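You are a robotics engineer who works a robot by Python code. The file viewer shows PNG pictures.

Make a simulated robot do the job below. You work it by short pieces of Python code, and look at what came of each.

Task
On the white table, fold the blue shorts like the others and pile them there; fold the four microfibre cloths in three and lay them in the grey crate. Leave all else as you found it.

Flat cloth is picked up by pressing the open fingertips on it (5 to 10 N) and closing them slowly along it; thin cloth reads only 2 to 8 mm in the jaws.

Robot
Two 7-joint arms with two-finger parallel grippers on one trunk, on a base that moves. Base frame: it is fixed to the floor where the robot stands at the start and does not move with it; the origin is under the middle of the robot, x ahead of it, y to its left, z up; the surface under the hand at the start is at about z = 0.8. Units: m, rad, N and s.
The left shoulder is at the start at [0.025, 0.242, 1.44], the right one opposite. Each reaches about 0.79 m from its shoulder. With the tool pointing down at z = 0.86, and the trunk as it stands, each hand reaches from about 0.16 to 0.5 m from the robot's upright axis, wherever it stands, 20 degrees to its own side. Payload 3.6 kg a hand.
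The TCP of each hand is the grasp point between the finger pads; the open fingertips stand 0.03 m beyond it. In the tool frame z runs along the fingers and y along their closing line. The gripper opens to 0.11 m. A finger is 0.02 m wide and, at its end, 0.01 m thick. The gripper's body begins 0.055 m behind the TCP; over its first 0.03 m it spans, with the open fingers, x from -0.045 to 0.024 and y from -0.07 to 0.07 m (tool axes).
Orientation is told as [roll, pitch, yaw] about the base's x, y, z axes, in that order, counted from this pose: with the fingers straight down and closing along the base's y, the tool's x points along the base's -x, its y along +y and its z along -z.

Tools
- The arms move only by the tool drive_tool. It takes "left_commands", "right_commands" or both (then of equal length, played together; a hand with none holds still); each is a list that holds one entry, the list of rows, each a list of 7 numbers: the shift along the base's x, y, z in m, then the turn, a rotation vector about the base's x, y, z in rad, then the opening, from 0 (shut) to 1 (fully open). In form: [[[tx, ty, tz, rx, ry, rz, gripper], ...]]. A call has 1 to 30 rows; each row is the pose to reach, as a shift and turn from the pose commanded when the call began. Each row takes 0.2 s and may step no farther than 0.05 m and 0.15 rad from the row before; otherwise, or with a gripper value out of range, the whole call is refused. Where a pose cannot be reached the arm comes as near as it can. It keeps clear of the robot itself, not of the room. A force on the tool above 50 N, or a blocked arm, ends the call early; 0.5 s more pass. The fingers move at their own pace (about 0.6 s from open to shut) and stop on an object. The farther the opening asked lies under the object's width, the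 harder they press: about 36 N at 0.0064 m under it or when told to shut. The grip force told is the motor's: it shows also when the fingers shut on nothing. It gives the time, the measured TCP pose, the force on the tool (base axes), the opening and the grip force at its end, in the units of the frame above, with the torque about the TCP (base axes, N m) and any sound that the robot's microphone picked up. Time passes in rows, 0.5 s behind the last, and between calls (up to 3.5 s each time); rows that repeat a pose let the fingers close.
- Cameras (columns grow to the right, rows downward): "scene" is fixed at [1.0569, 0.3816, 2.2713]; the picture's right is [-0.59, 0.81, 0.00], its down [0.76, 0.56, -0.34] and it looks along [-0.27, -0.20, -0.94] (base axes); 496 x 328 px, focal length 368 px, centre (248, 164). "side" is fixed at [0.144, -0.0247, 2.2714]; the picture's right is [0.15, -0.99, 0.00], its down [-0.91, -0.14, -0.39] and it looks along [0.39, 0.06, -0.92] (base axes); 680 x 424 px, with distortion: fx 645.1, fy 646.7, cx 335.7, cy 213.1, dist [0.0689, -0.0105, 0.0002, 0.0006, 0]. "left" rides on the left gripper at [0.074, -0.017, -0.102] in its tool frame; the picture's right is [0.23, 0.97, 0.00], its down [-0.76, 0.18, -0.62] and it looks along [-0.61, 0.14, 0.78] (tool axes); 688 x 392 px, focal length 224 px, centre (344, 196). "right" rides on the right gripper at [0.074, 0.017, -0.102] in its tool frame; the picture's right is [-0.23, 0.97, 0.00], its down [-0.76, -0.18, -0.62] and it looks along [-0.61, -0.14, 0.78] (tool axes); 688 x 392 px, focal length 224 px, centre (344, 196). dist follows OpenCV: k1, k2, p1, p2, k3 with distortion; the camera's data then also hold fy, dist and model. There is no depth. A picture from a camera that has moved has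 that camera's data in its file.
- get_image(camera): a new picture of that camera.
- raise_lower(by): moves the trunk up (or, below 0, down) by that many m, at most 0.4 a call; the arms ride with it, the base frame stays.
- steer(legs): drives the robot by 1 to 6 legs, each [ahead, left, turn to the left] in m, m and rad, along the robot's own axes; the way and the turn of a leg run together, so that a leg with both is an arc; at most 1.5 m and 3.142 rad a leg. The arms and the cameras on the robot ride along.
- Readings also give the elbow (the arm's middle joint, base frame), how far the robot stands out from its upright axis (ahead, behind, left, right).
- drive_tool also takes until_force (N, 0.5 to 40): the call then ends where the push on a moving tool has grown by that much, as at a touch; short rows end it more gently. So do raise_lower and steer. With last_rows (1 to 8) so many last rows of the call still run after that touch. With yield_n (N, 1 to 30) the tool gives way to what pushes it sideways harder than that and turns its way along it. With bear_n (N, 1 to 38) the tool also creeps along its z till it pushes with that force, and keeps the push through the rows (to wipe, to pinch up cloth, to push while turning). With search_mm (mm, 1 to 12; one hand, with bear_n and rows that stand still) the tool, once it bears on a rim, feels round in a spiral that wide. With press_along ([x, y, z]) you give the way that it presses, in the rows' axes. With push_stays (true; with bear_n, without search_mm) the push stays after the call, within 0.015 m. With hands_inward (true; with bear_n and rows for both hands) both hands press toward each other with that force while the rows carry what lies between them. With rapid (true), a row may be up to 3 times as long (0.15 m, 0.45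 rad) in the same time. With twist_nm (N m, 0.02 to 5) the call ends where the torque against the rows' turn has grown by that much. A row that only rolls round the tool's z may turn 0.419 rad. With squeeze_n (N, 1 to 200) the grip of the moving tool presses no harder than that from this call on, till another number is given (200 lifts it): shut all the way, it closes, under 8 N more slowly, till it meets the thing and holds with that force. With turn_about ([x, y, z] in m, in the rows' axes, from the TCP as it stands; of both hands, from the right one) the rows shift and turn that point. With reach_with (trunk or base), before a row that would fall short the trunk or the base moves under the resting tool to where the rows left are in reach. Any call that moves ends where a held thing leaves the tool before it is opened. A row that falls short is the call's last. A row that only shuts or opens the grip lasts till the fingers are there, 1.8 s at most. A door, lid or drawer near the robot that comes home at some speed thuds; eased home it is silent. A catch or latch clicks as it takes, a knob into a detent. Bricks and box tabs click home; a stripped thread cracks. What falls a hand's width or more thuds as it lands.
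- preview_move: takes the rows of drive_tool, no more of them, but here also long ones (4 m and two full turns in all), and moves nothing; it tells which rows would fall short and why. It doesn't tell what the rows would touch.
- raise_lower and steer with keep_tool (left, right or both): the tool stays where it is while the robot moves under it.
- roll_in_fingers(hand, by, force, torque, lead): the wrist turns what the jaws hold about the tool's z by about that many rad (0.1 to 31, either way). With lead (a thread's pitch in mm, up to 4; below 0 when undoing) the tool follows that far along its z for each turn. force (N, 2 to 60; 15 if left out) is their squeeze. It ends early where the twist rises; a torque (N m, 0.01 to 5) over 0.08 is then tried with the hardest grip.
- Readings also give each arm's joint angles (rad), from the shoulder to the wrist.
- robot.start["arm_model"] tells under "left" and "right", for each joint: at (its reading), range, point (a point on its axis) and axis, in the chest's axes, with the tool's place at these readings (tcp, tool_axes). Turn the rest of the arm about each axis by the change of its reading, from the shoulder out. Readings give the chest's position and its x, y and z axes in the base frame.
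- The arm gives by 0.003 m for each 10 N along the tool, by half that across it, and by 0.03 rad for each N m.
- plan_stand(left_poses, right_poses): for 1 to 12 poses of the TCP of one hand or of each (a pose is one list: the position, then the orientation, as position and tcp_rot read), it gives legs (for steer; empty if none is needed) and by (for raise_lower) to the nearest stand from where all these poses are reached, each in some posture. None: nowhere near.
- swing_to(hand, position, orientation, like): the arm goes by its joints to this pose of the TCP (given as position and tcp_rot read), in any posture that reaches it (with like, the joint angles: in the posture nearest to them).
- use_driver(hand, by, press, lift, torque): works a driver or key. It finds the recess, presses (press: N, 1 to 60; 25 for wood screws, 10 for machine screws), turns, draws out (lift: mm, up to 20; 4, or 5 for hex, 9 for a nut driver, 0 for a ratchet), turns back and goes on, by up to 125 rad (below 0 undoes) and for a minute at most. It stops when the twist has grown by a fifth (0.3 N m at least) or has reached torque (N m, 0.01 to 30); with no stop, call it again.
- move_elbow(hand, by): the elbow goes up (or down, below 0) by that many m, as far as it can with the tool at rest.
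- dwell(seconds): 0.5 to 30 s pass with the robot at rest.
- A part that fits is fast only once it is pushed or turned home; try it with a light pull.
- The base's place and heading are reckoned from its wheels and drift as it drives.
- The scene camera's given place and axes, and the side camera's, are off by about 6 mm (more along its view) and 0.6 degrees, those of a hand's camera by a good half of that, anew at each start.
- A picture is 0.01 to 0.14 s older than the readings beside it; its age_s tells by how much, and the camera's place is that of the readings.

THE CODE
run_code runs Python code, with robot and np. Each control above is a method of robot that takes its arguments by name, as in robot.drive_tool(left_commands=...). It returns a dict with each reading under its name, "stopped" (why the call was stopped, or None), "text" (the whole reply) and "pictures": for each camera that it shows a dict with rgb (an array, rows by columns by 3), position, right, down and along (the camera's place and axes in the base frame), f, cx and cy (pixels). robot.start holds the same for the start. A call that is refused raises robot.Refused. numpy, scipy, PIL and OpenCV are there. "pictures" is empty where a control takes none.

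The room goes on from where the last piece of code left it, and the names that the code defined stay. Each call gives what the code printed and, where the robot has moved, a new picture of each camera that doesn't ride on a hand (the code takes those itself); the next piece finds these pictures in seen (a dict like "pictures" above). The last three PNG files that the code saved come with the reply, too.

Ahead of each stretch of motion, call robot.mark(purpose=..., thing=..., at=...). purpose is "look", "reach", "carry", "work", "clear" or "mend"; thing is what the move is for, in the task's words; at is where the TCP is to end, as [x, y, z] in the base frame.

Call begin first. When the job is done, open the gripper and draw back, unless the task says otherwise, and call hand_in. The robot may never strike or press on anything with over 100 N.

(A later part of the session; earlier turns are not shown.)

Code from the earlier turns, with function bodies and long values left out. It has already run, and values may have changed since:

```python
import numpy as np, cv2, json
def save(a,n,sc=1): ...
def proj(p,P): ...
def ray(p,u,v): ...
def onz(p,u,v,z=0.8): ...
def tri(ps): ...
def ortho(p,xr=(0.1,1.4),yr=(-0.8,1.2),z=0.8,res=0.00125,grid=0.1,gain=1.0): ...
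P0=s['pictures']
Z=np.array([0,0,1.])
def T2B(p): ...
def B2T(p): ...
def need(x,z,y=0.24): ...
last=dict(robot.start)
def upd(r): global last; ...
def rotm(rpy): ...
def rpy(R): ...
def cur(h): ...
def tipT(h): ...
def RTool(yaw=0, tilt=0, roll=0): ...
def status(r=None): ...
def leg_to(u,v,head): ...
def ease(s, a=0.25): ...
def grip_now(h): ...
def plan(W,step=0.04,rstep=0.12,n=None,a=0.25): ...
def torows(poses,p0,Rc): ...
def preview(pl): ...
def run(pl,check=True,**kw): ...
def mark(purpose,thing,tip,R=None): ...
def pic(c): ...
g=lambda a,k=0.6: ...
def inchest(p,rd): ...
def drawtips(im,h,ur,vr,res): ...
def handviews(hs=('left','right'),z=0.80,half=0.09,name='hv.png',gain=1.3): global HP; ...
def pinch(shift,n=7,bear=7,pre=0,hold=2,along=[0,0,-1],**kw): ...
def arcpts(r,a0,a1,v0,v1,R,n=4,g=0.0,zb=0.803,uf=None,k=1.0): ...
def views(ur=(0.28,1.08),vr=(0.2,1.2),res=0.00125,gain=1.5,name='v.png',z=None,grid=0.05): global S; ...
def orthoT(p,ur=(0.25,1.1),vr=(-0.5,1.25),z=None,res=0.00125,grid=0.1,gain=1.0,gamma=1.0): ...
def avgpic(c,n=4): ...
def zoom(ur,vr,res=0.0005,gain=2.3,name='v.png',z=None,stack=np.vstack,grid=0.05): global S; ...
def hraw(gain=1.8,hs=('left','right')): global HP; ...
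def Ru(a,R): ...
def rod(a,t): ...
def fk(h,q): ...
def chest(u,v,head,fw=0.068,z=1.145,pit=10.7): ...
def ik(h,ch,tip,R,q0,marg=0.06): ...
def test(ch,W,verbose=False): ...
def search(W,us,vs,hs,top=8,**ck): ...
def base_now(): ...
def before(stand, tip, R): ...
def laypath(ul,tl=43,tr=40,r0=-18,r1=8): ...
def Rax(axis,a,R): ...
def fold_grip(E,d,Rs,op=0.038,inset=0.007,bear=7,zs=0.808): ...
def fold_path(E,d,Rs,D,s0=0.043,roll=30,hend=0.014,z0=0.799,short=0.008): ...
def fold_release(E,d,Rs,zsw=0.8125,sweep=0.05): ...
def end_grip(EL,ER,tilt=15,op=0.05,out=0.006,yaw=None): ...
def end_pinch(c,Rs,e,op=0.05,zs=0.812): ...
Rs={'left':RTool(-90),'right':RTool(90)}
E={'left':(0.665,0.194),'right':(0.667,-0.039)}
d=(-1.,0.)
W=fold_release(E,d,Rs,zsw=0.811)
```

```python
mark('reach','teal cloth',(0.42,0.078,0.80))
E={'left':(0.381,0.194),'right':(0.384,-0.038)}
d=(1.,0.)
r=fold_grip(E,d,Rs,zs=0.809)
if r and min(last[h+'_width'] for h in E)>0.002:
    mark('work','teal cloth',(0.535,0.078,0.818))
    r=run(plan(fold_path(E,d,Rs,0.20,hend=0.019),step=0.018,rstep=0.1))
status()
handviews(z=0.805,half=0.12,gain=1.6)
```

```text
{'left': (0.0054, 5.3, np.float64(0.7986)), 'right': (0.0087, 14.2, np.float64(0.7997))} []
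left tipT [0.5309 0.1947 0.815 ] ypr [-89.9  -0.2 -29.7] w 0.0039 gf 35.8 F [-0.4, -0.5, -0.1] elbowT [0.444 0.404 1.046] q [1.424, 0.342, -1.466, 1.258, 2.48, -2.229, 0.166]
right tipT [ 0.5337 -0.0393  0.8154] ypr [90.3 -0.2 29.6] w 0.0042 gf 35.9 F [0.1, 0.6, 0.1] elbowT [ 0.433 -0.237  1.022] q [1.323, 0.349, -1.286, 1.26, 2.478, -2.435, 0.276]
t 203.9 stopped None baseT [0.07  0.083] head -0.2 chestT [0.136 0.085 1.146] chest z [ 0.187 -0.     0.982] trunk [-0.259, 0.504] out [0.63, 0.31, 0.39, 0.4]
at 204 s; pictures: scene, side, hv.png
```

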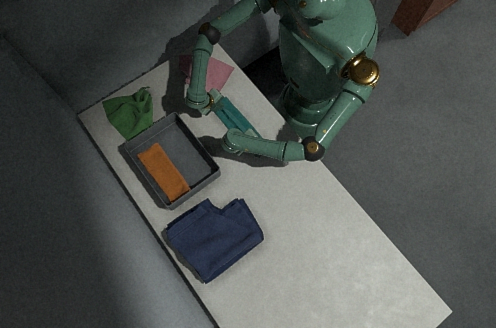

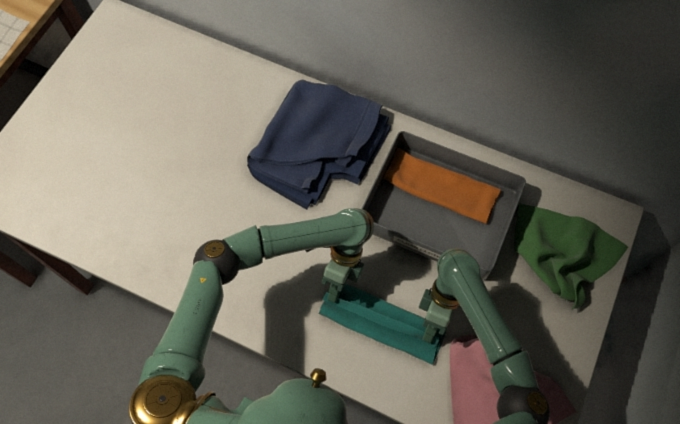

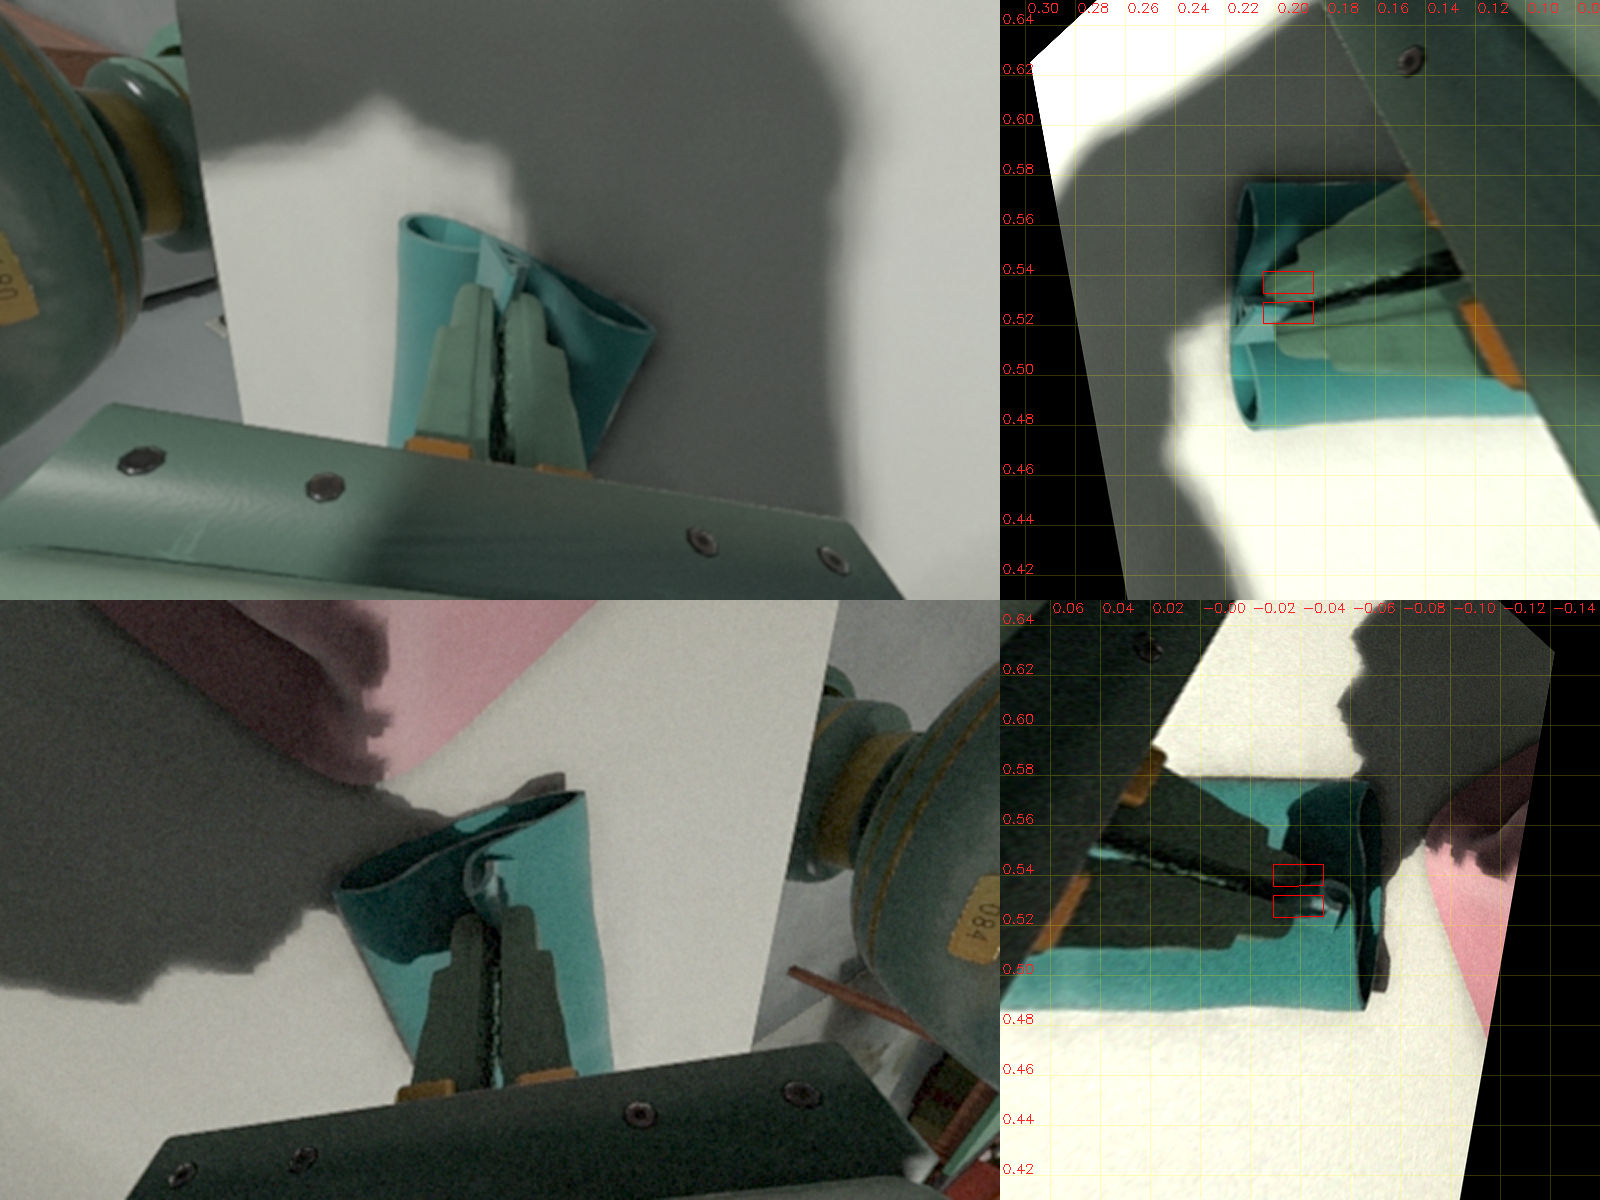

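```python
W=fold_release(E,d,Rs,zsw=0.815)
r=run(plan(W,step=0.013,rstep=0.1))
hraw(1.6)
zoom((0.4,0.7),(-0.15,0.3),res=0.0006,gain=1.8,z=0.805,stack=np.hstack)
```

```text
at 207 s; pictures: scene, side, hands.png, v.png
```

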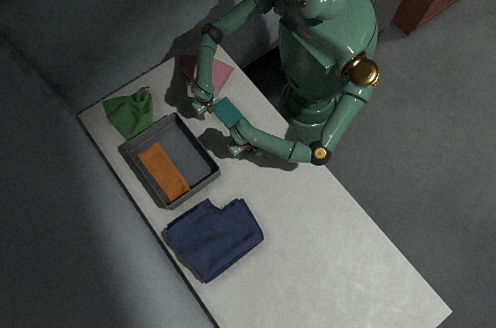

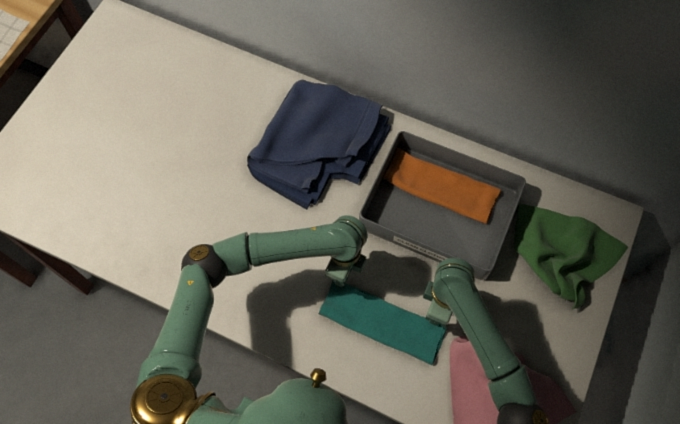

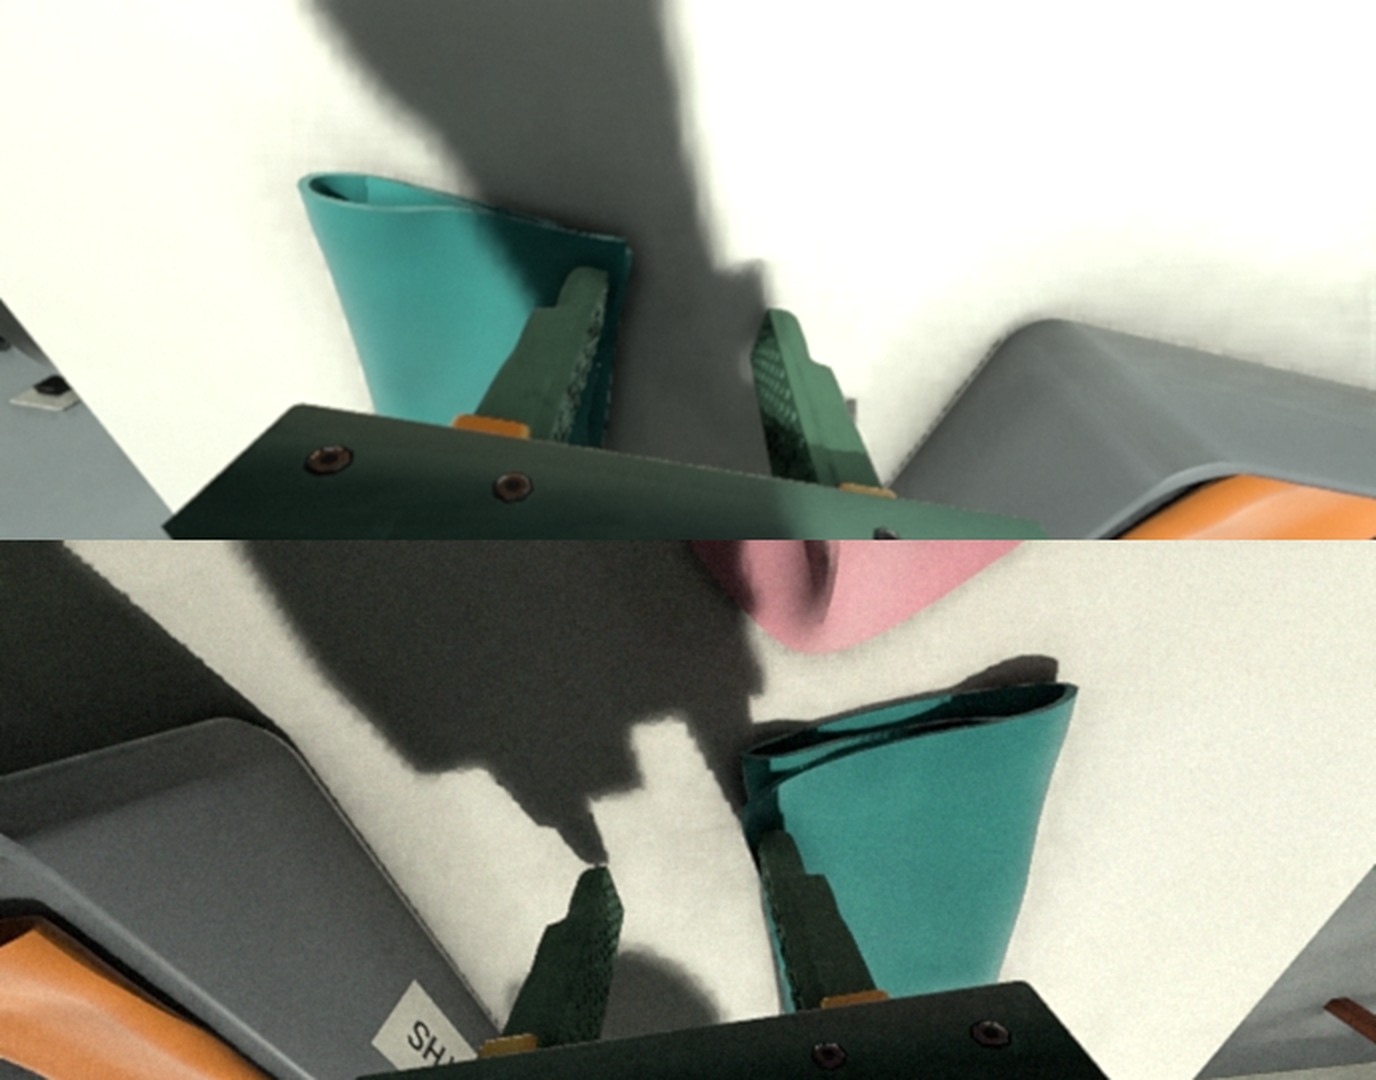

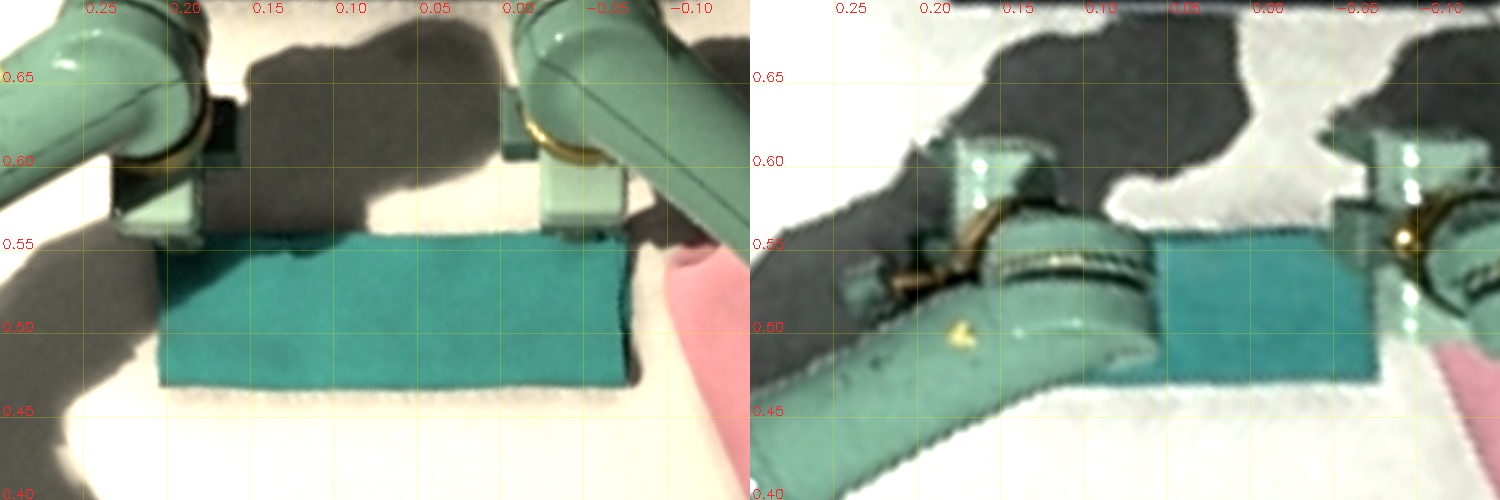

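```python
c,Rs2,e=end_grip((0.529,0.217),(0.532,-0.068))
mark('reach','teal cloth',(0.536,0.075,0.81),RTool(0,15,0))
W={h:[(tipT(h)+[0.002,0,0.028],RTool(-82*s),0.45),(c[h]+Z*0.845,Rs2[h],0.455)] for h,s in(('left',1),('right',-1))}
r=run(plan(W,step=0.02,rstep=0.13))
status()
handviews(z=0.80,half=0.09,gain=1.6)
```

```text
left tipT [0.5357 0.1981 0.8451] ypr [ 0.6 15.  -4.9] w 0.0498 gf 0.1 F [0.0, -0.1, 0.0] elbowT [0.402 0.495 1.048] q [1.374, 0.661, -1.428, 2.093, 1.588, -1.822, 1.972]
right tipT [ 0.5375 -0.0492  0.8456] ypr [ 0.4 15.1  5. ] w 0.0492 gf 0.0 F [0.3, -0.1, -0.3] elbowT [ 0.372 -0.33   0.997] q [1.119, 0.67, -1.126, 2.108, 1.606, -2.032, 1.894]
t 210.5 stopped None baseT [0.07  0.083] head -0.2 chestT [0.136 0.085 1.146] chest z [ 0.187 -0.     0.982] trunk [-0.259, 0.504] out [0.49, 0.31, 0.48, 0.49]
at 211 s; pictures: scene, side, hv.png
```

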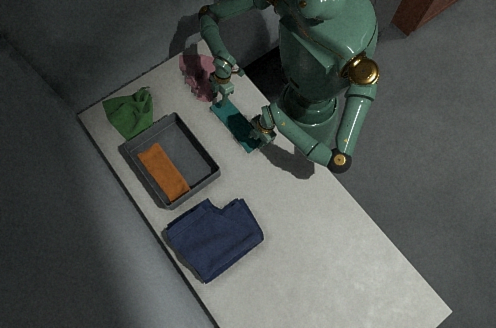

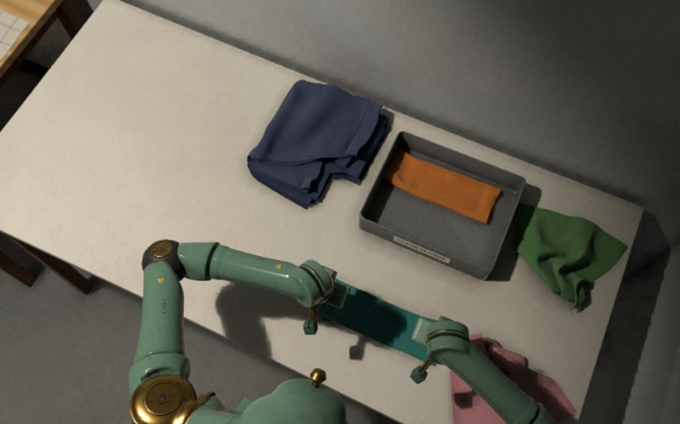

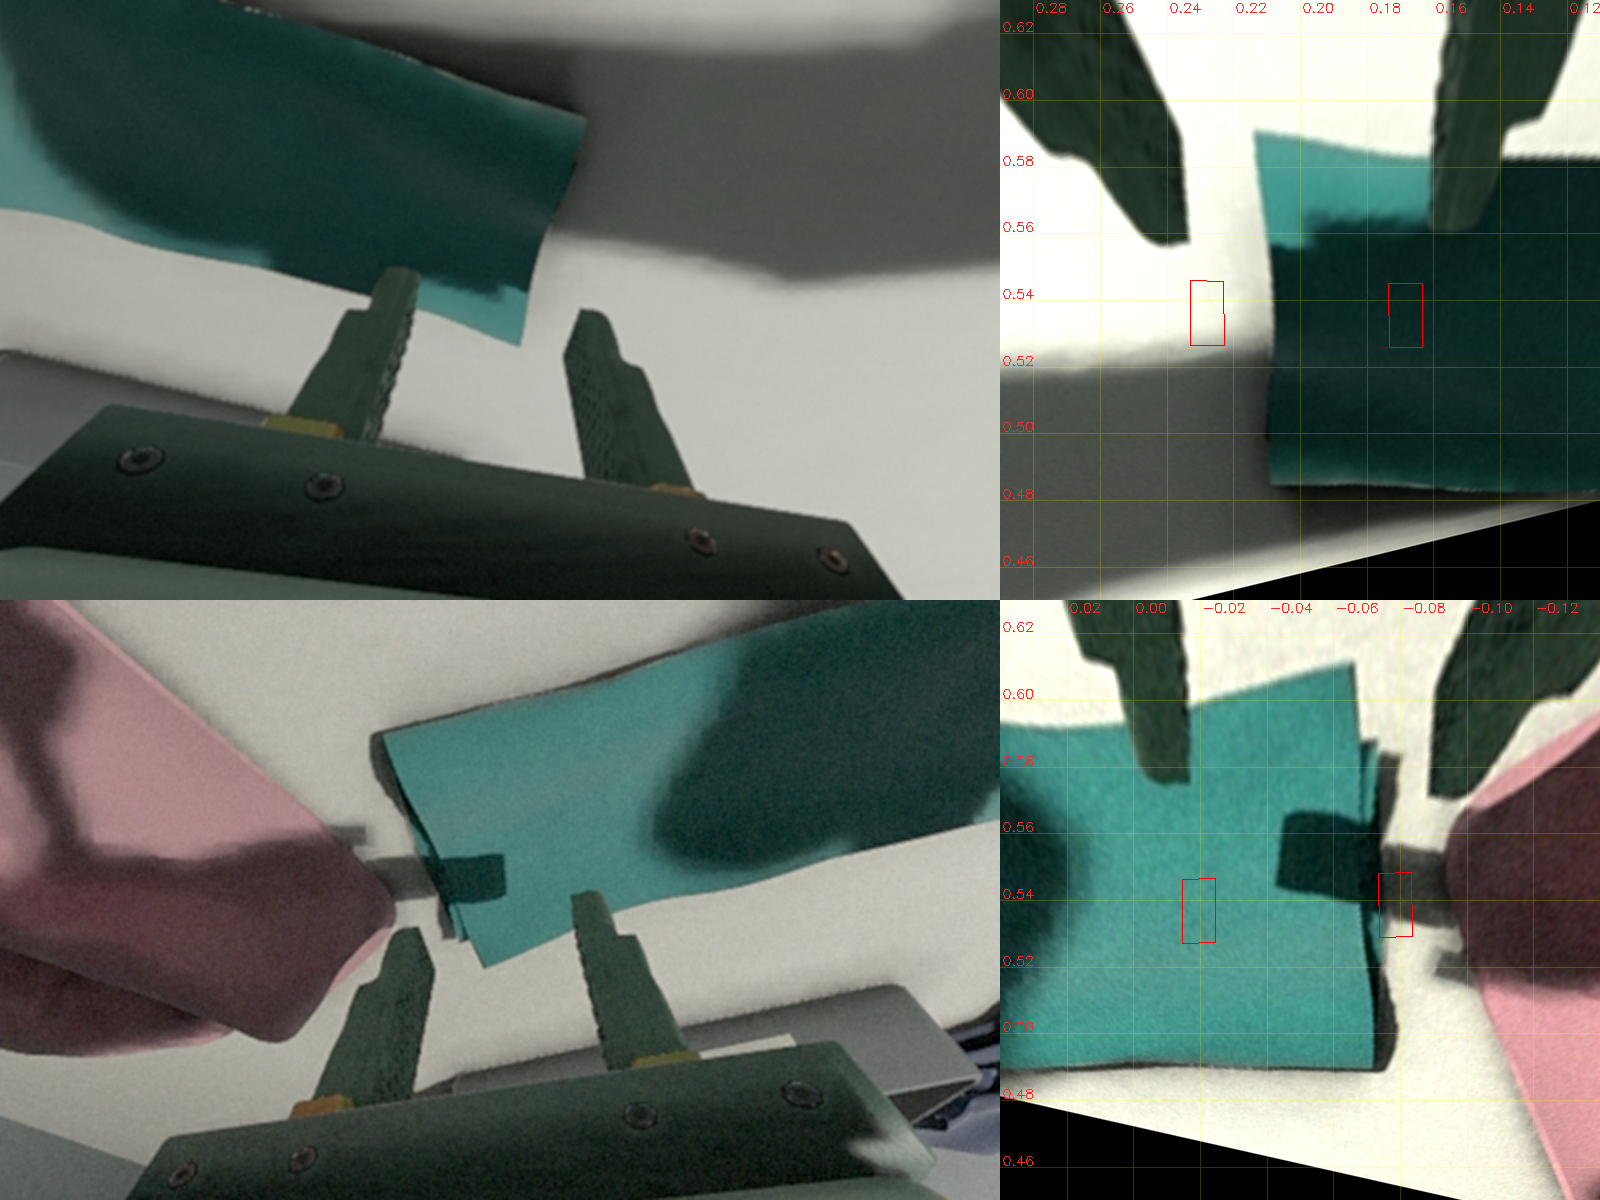

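```python
c,Rs2,e=end_grip((0.529,0.212),(0.534,-0.0735),yaw=0.5)
r=end_pinch(c,Rs2,e)
status()
hraw(1.6)
```

```text
{'left': (0.0078, 21.1, np.float64(0.8045), [-0.2, 1.0, 6.9]), 'right': (0.0096, 36.0, np.float64(0.805), [-1.1, -0.4, 7.0])} []
left tipT [0.5349 0.1738 0.8045] ypr [ 0.7 15.  -5.1] w 0.0078 gf 21.1 F [-0.2, 1.0, 6.9] elbowT [0.405 0.473 1.02 ] q [1.288, 0.578, -1.461, 2.009, 1.456, -1.77, 1.962]
right tipT [ 0.5395 -0.0359  0.805 ] ypr [ 0.3 15.   5. ] w 0.0096 gf 36.0 F [-1.1, -0.4, 7.0] elbowT [ 0.364 -0.316  0.973] q [1.035, 0.618, -1.148, 2.032, 1.456, -1.951, 1.824]
t 215.0 stopped None baseT [0.07  0.083] head -0.2 chestT [0.135 0.085 1.146] chest z [ 0.186 -0.     0.983] trunk [-0.259, 0.504] out [0.49, 0.31, 0.45, 0.47]
at 215 s; pictures: scene, side, hands.png
```

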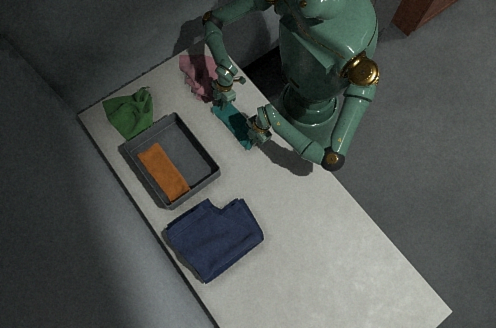

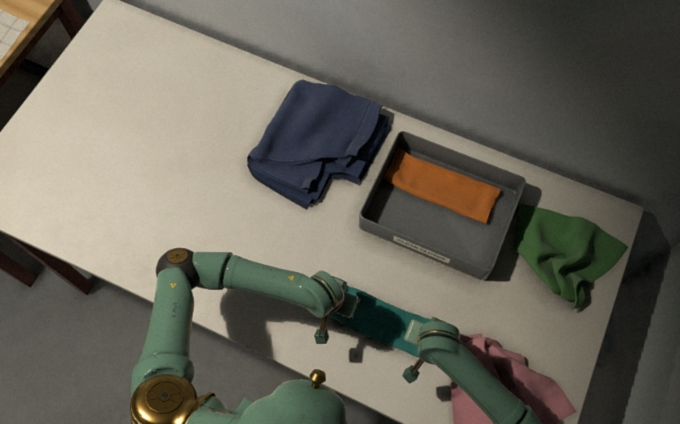

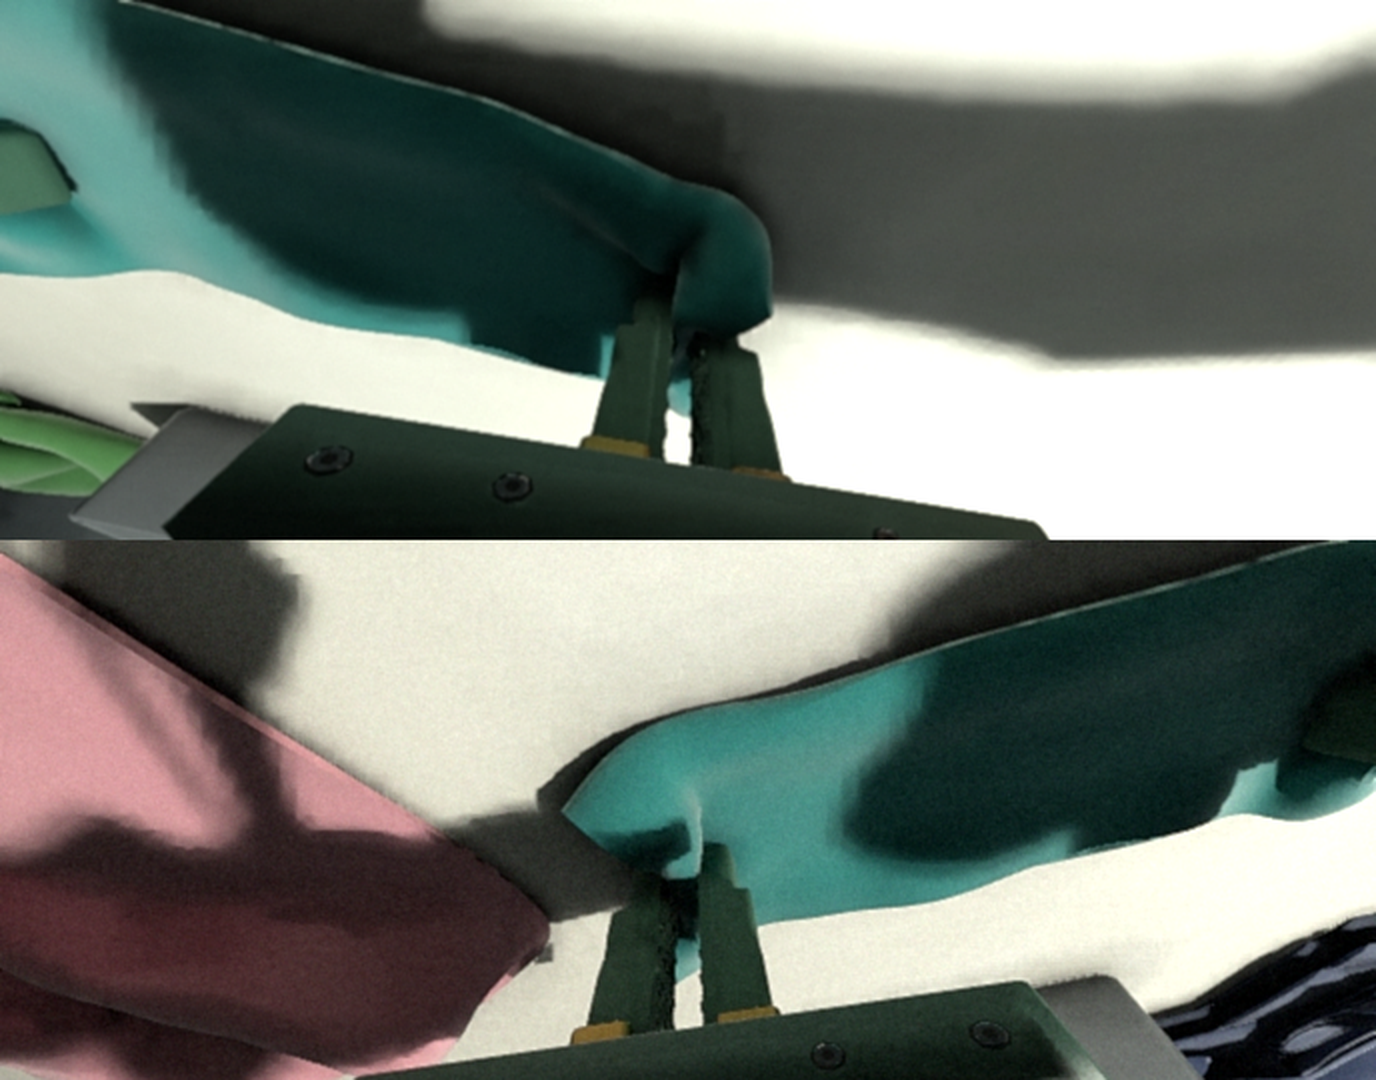

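```python
CV=0.05
ch=(np.array(last['chest position']),np.array(last['chest axes']).T)
for tilt in (20,22,25,28):
    W={h:[((0.72,CV+s*0.105,0.95),RTool(0,20,0)),((0.79,CV+s*0.105,0.92),RTool(0,tilt,s*1)),((0.797,CV+s*0.105,0.815),RTool(0,tilt,s*3))] for h,s in(('left',1),('right',-1))}
    print(tilt,round(test(chest(0.07,0.083,0),W),4))
mark('carry','teal cloth',(0.797,CV,0.817),RTool(0,25,0))
W={h:[(tipT(h)+[0.003,0,0.04],None,0),((0.60,0.062+s*0.105,0.935),RTool(0,17,-s*3),0),((0.70,0.054+s*0.105,0.955),RTool(0,21,-s*1),0),((0.78,CV+s*0.105,0.935),RTool(0,24,0),0)] for h,s in(('left',1),('right',-1))}
r=run(plan(W,step=0.022))
status()
hraw(1.6)
zoom((0.6,1.08),(-0.25,0.35),res=0.0008,gain=1.4,z=0.868,stack=np.hstack)
```

```text
20 0.0056
22 0.0009
25 0.0002
28 0.0001
left tipT [0.7803 0.1552 0.9316] ypr [ 0.2 23.8 -0.1] w 0.0075 gf 19.3 F [-0.2, -0.1, 0.2] elbowT [0.466 0.336 1.103] q [1.602, 0.117, -1.26, 0.934, 1.494, -1.689, 1.293]
right tipT [ 0.7802 -0.0541  0.9312] ypr [ 0.4 23.9 -0.2] w 0.0093 gf 35.7 F [0.0, 0.4, -0.3] elbowT [ 0.455 -0.208  1.067] q [1.461, 0.243, -0.986, 1.075, 1.379, -1.838, 1.215]
t 219.3 stopped None baseT [0.07  0.083] head -0.2 chestT [0.136 0.085 1.146] chest z [ 0.187 -0.     0.982] trunk [-0.259, 0.504] out [0.72, 0.31, 0.33, 0.37]
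at 219 s; pictures: scene, side, hands.png, v.png
```

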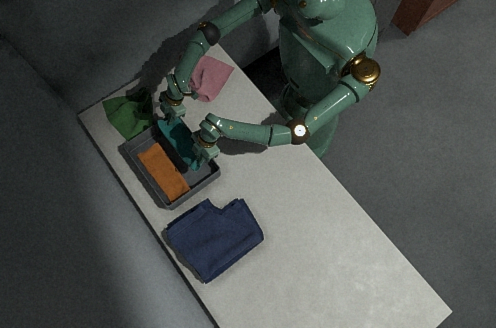

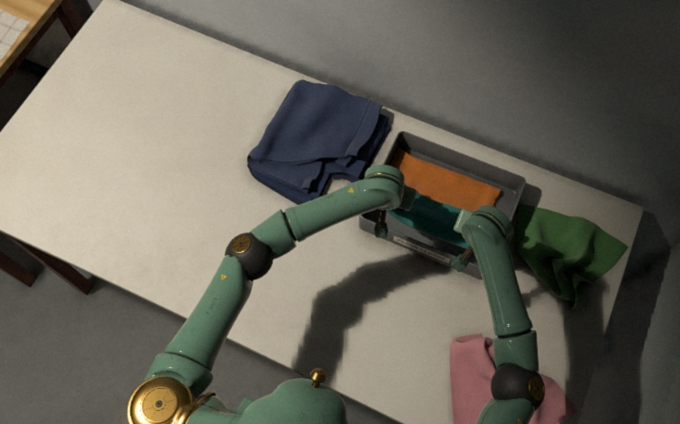

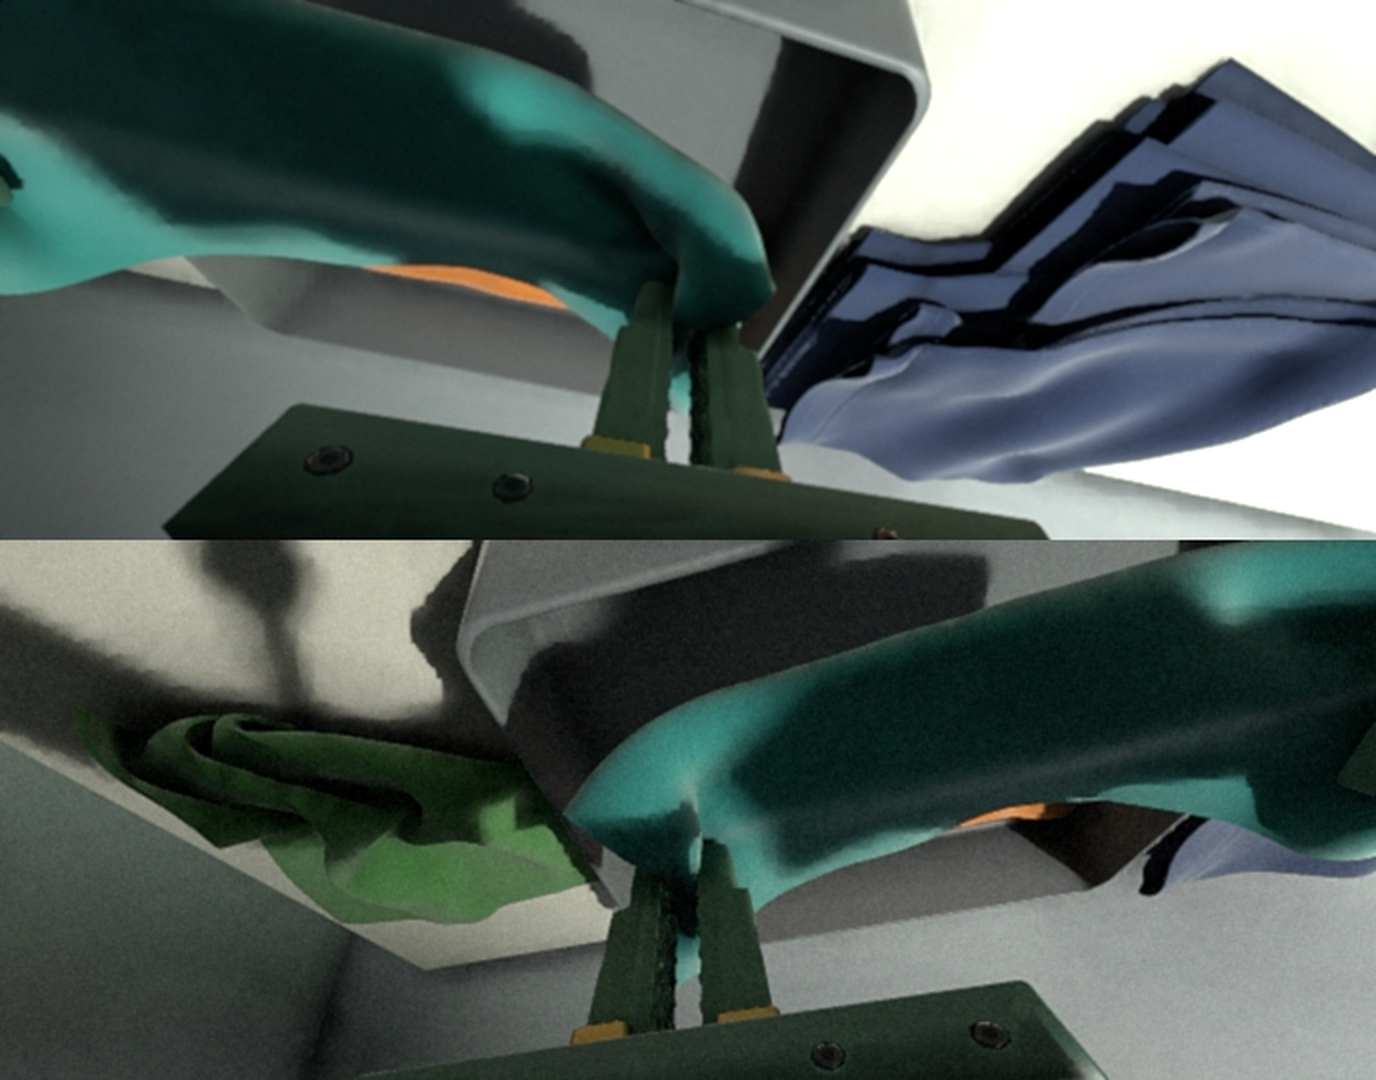

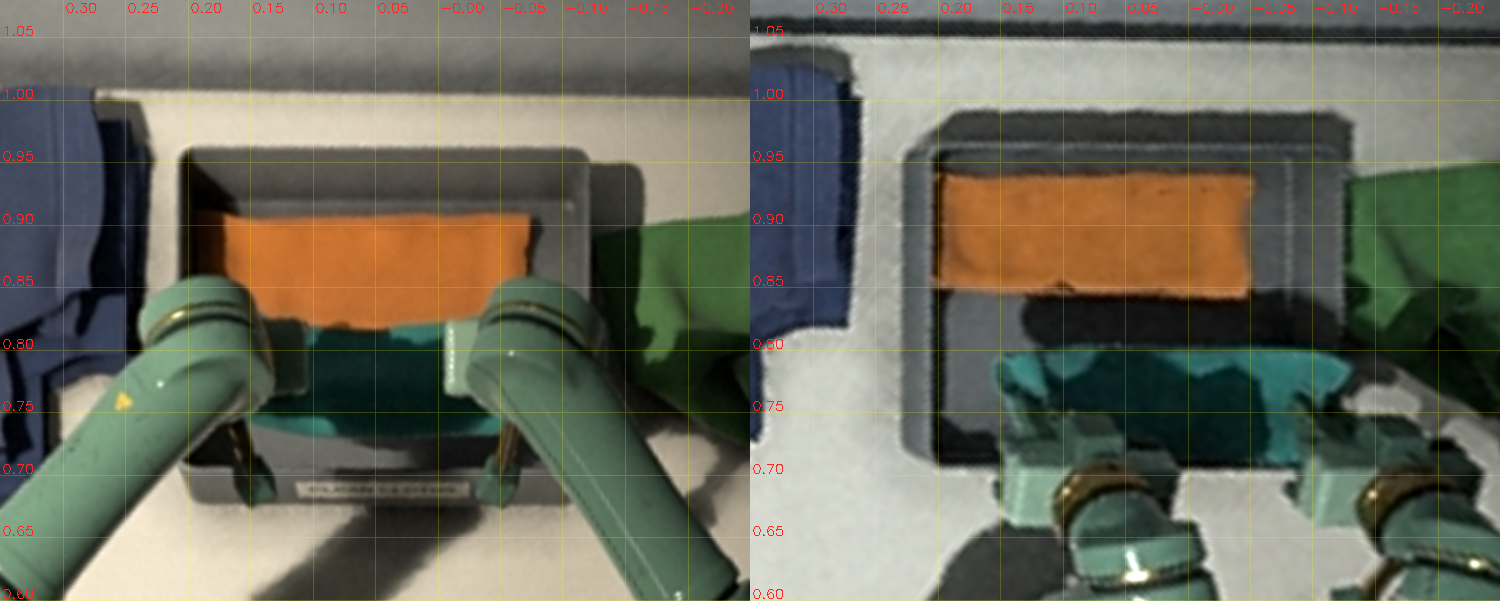

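```python
CV=0.051
W={h:[((0.790,CV+s*0.105,0.875),RTool(0,24,s*1),0),((0.799,CV+s*0.105,0.8165),RTool(0,24,s*3),0)] for h,s in(('left',1),('right',-1))}
r=run(plan(W,step=0.015))
status()
if r and not r['stopped'] and max(abs(last[h+'_contact_force'][2]) for h in W)<12:
    mark('clear','teal cloth',(0.79,CV,0.84),RTool(0,24,0))
    W={h:[((0.799,CV+s*0.111,0.819),RTool(0,24,s*3),0.2),((0.799,CV+s*0.120,0.823),RTool(0,24,s*3),0.34)] for h,s in(('left',1),('right',-1))}
    r=run(plan(W,n=5))
    status()
hraw(1.8)
```

```text
left tipT [0.7987 0.1556 0.8164] ypr [-0.1 24.   2.9] w 0.0075 gf 19.6 F [-0.1, -0.1, 0.6] elbowT [0.454 0.274 1.063] q [1.471, -0.079, -1.307, 0.499, 1.272, -1.339, 1.03]
right tipT [ 0.7986 -0.0547  0.8172] ypr [-0.2 24.1 -2.6] w 0.0093 gf 36.2 F [0.0, 0.2, 0.2] elbowT [ 0.448 -0.17   1.033] q [1.354, 0.124, -1.054, 0.768, 1.129, -1.475, 1.016]
t 221.8 stopped None baseT [0.07  0.083] head -0.2 chestT [0.136 0.085 1.146] chest z [ 0.187 -0.     0.982] trunk [-0.259, 0.504] out [0.74, 0.31, 0.3, 0.33]
left tipT [0.7998 0.1717 0.823 ] ypr [-0.2 24.1  3.2] w 0.0372 gf 0.0 F [-0.2, -0.1, 0.0] elbowT [0.456 0.295 1.061] q [1.47, -0.01, -1.299, 0.597, 1.278, -1.382, 1.061]
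right tipT [ 0.7991 -0.069   0.8231] ypr [ 0.2 24.2 -3.3] w 0.0372 gf 0.1 F [0.2, 0.1, 0.3] elbowT [ 0.447 -0.181  1.033] q [1.354, 0.159, -1.044, 0.806, 1.138, -1.501, 1.014]
t 223.1 stopped None baseT [0.07  0.083] head -0.2 chestT [0.136 0.085 1.146] chest z [ 0.187 -0.     0.982] trunk [-0.259, 0.504] out [0.74, 0.31, 0.3, 0.34]
at 223 s; pictures: scene, side, hands.png
```

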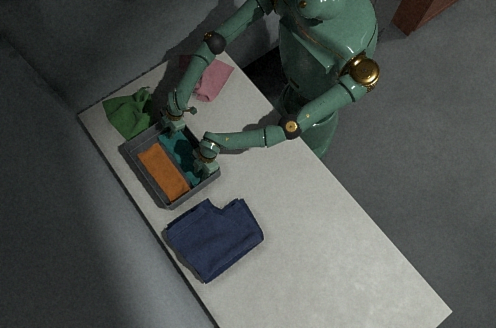

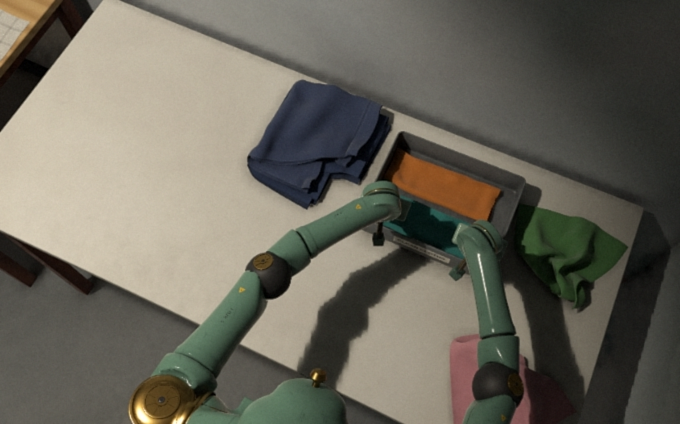

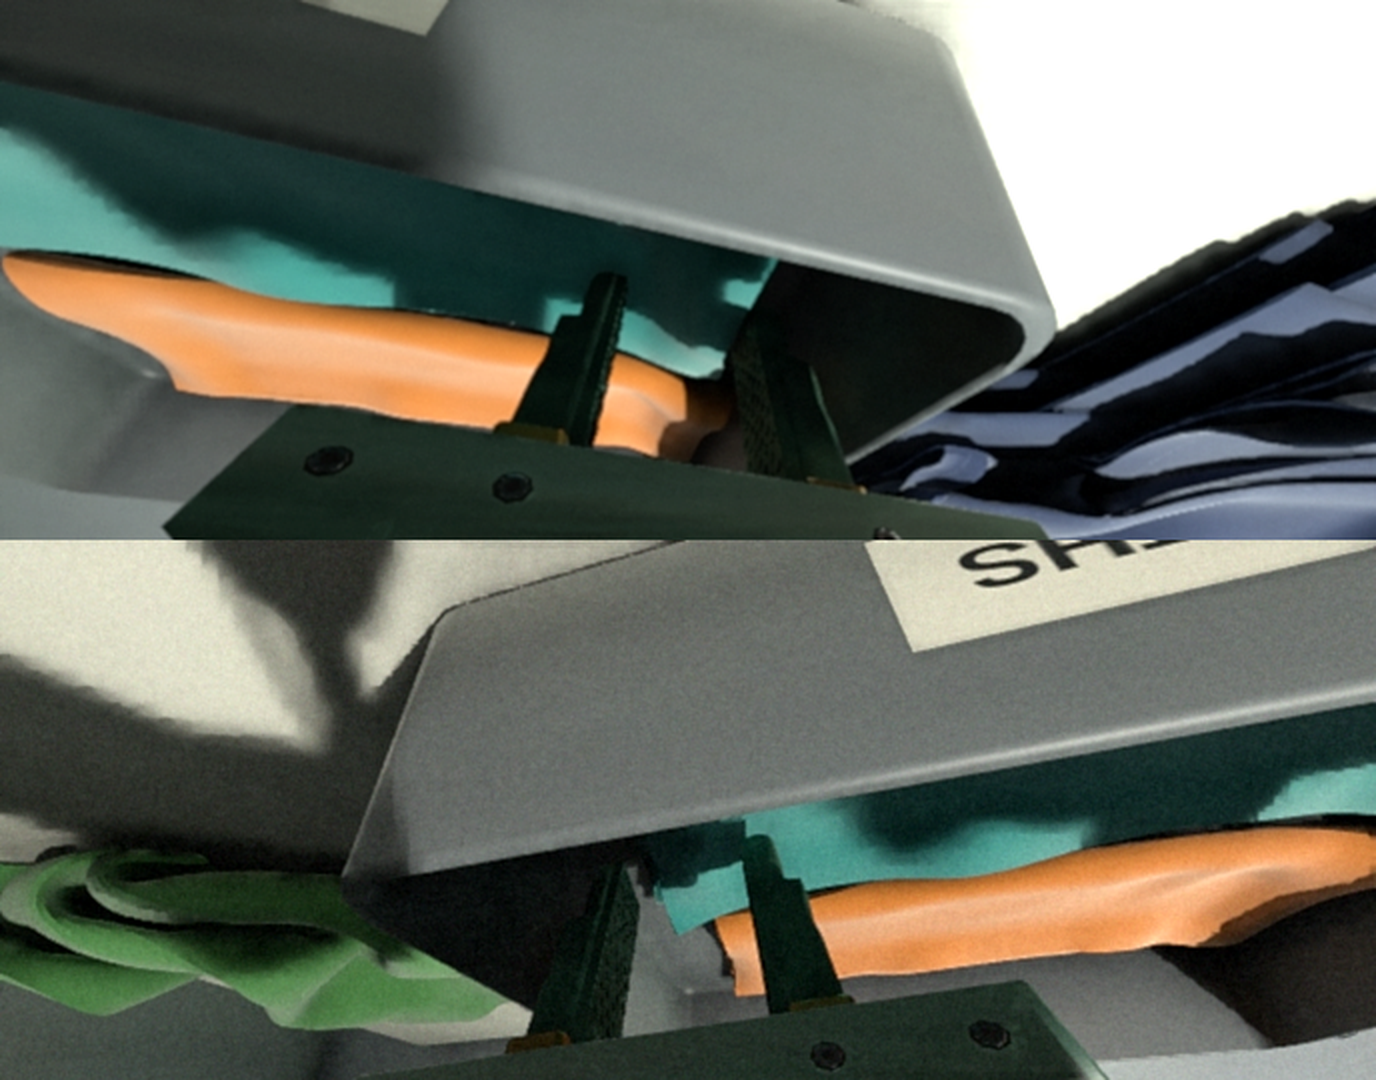

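```python
print(type(P0),list(P0.keys()))
S={c:avgpic(c,5) for c in('side','scene')}
a=np.hstack([orthoT(P0[c],(0.3,0.7),(-0.46,-0.04),z=0.803,res=0.0006,grid=0.05,gain=1.5) for c in('side','scene')])
b=np.hstack([orthoT(S[c],(0.3,0.7),(-0.46,-0.04),z=0.803,res=0.0006,grid=0.05,gain=1.5) for c in('side','scene')])
save(np.vstack([a,b]),'v.png')
a=np.hstack([orthoT(P0[c],(0.66,1.06),(-0.46,-0.04),z=0.803,res=0.0006,grid=0.05,gain=2.2) for c in('side','scene')])
b=np.hstack([orthoT(S[c],(0.66,1.06),(-0.46,-0.04),z=0.803,res=0.0006,grid=0.05,gain=2.2) for c in('side','scene')])
save(np.vstack([a,b]),'v2.png')
```

```text
<class 'dict'> ['scene', 'right', 'left', 'side']
at 223 s; pictures: v.png, v2.png
```

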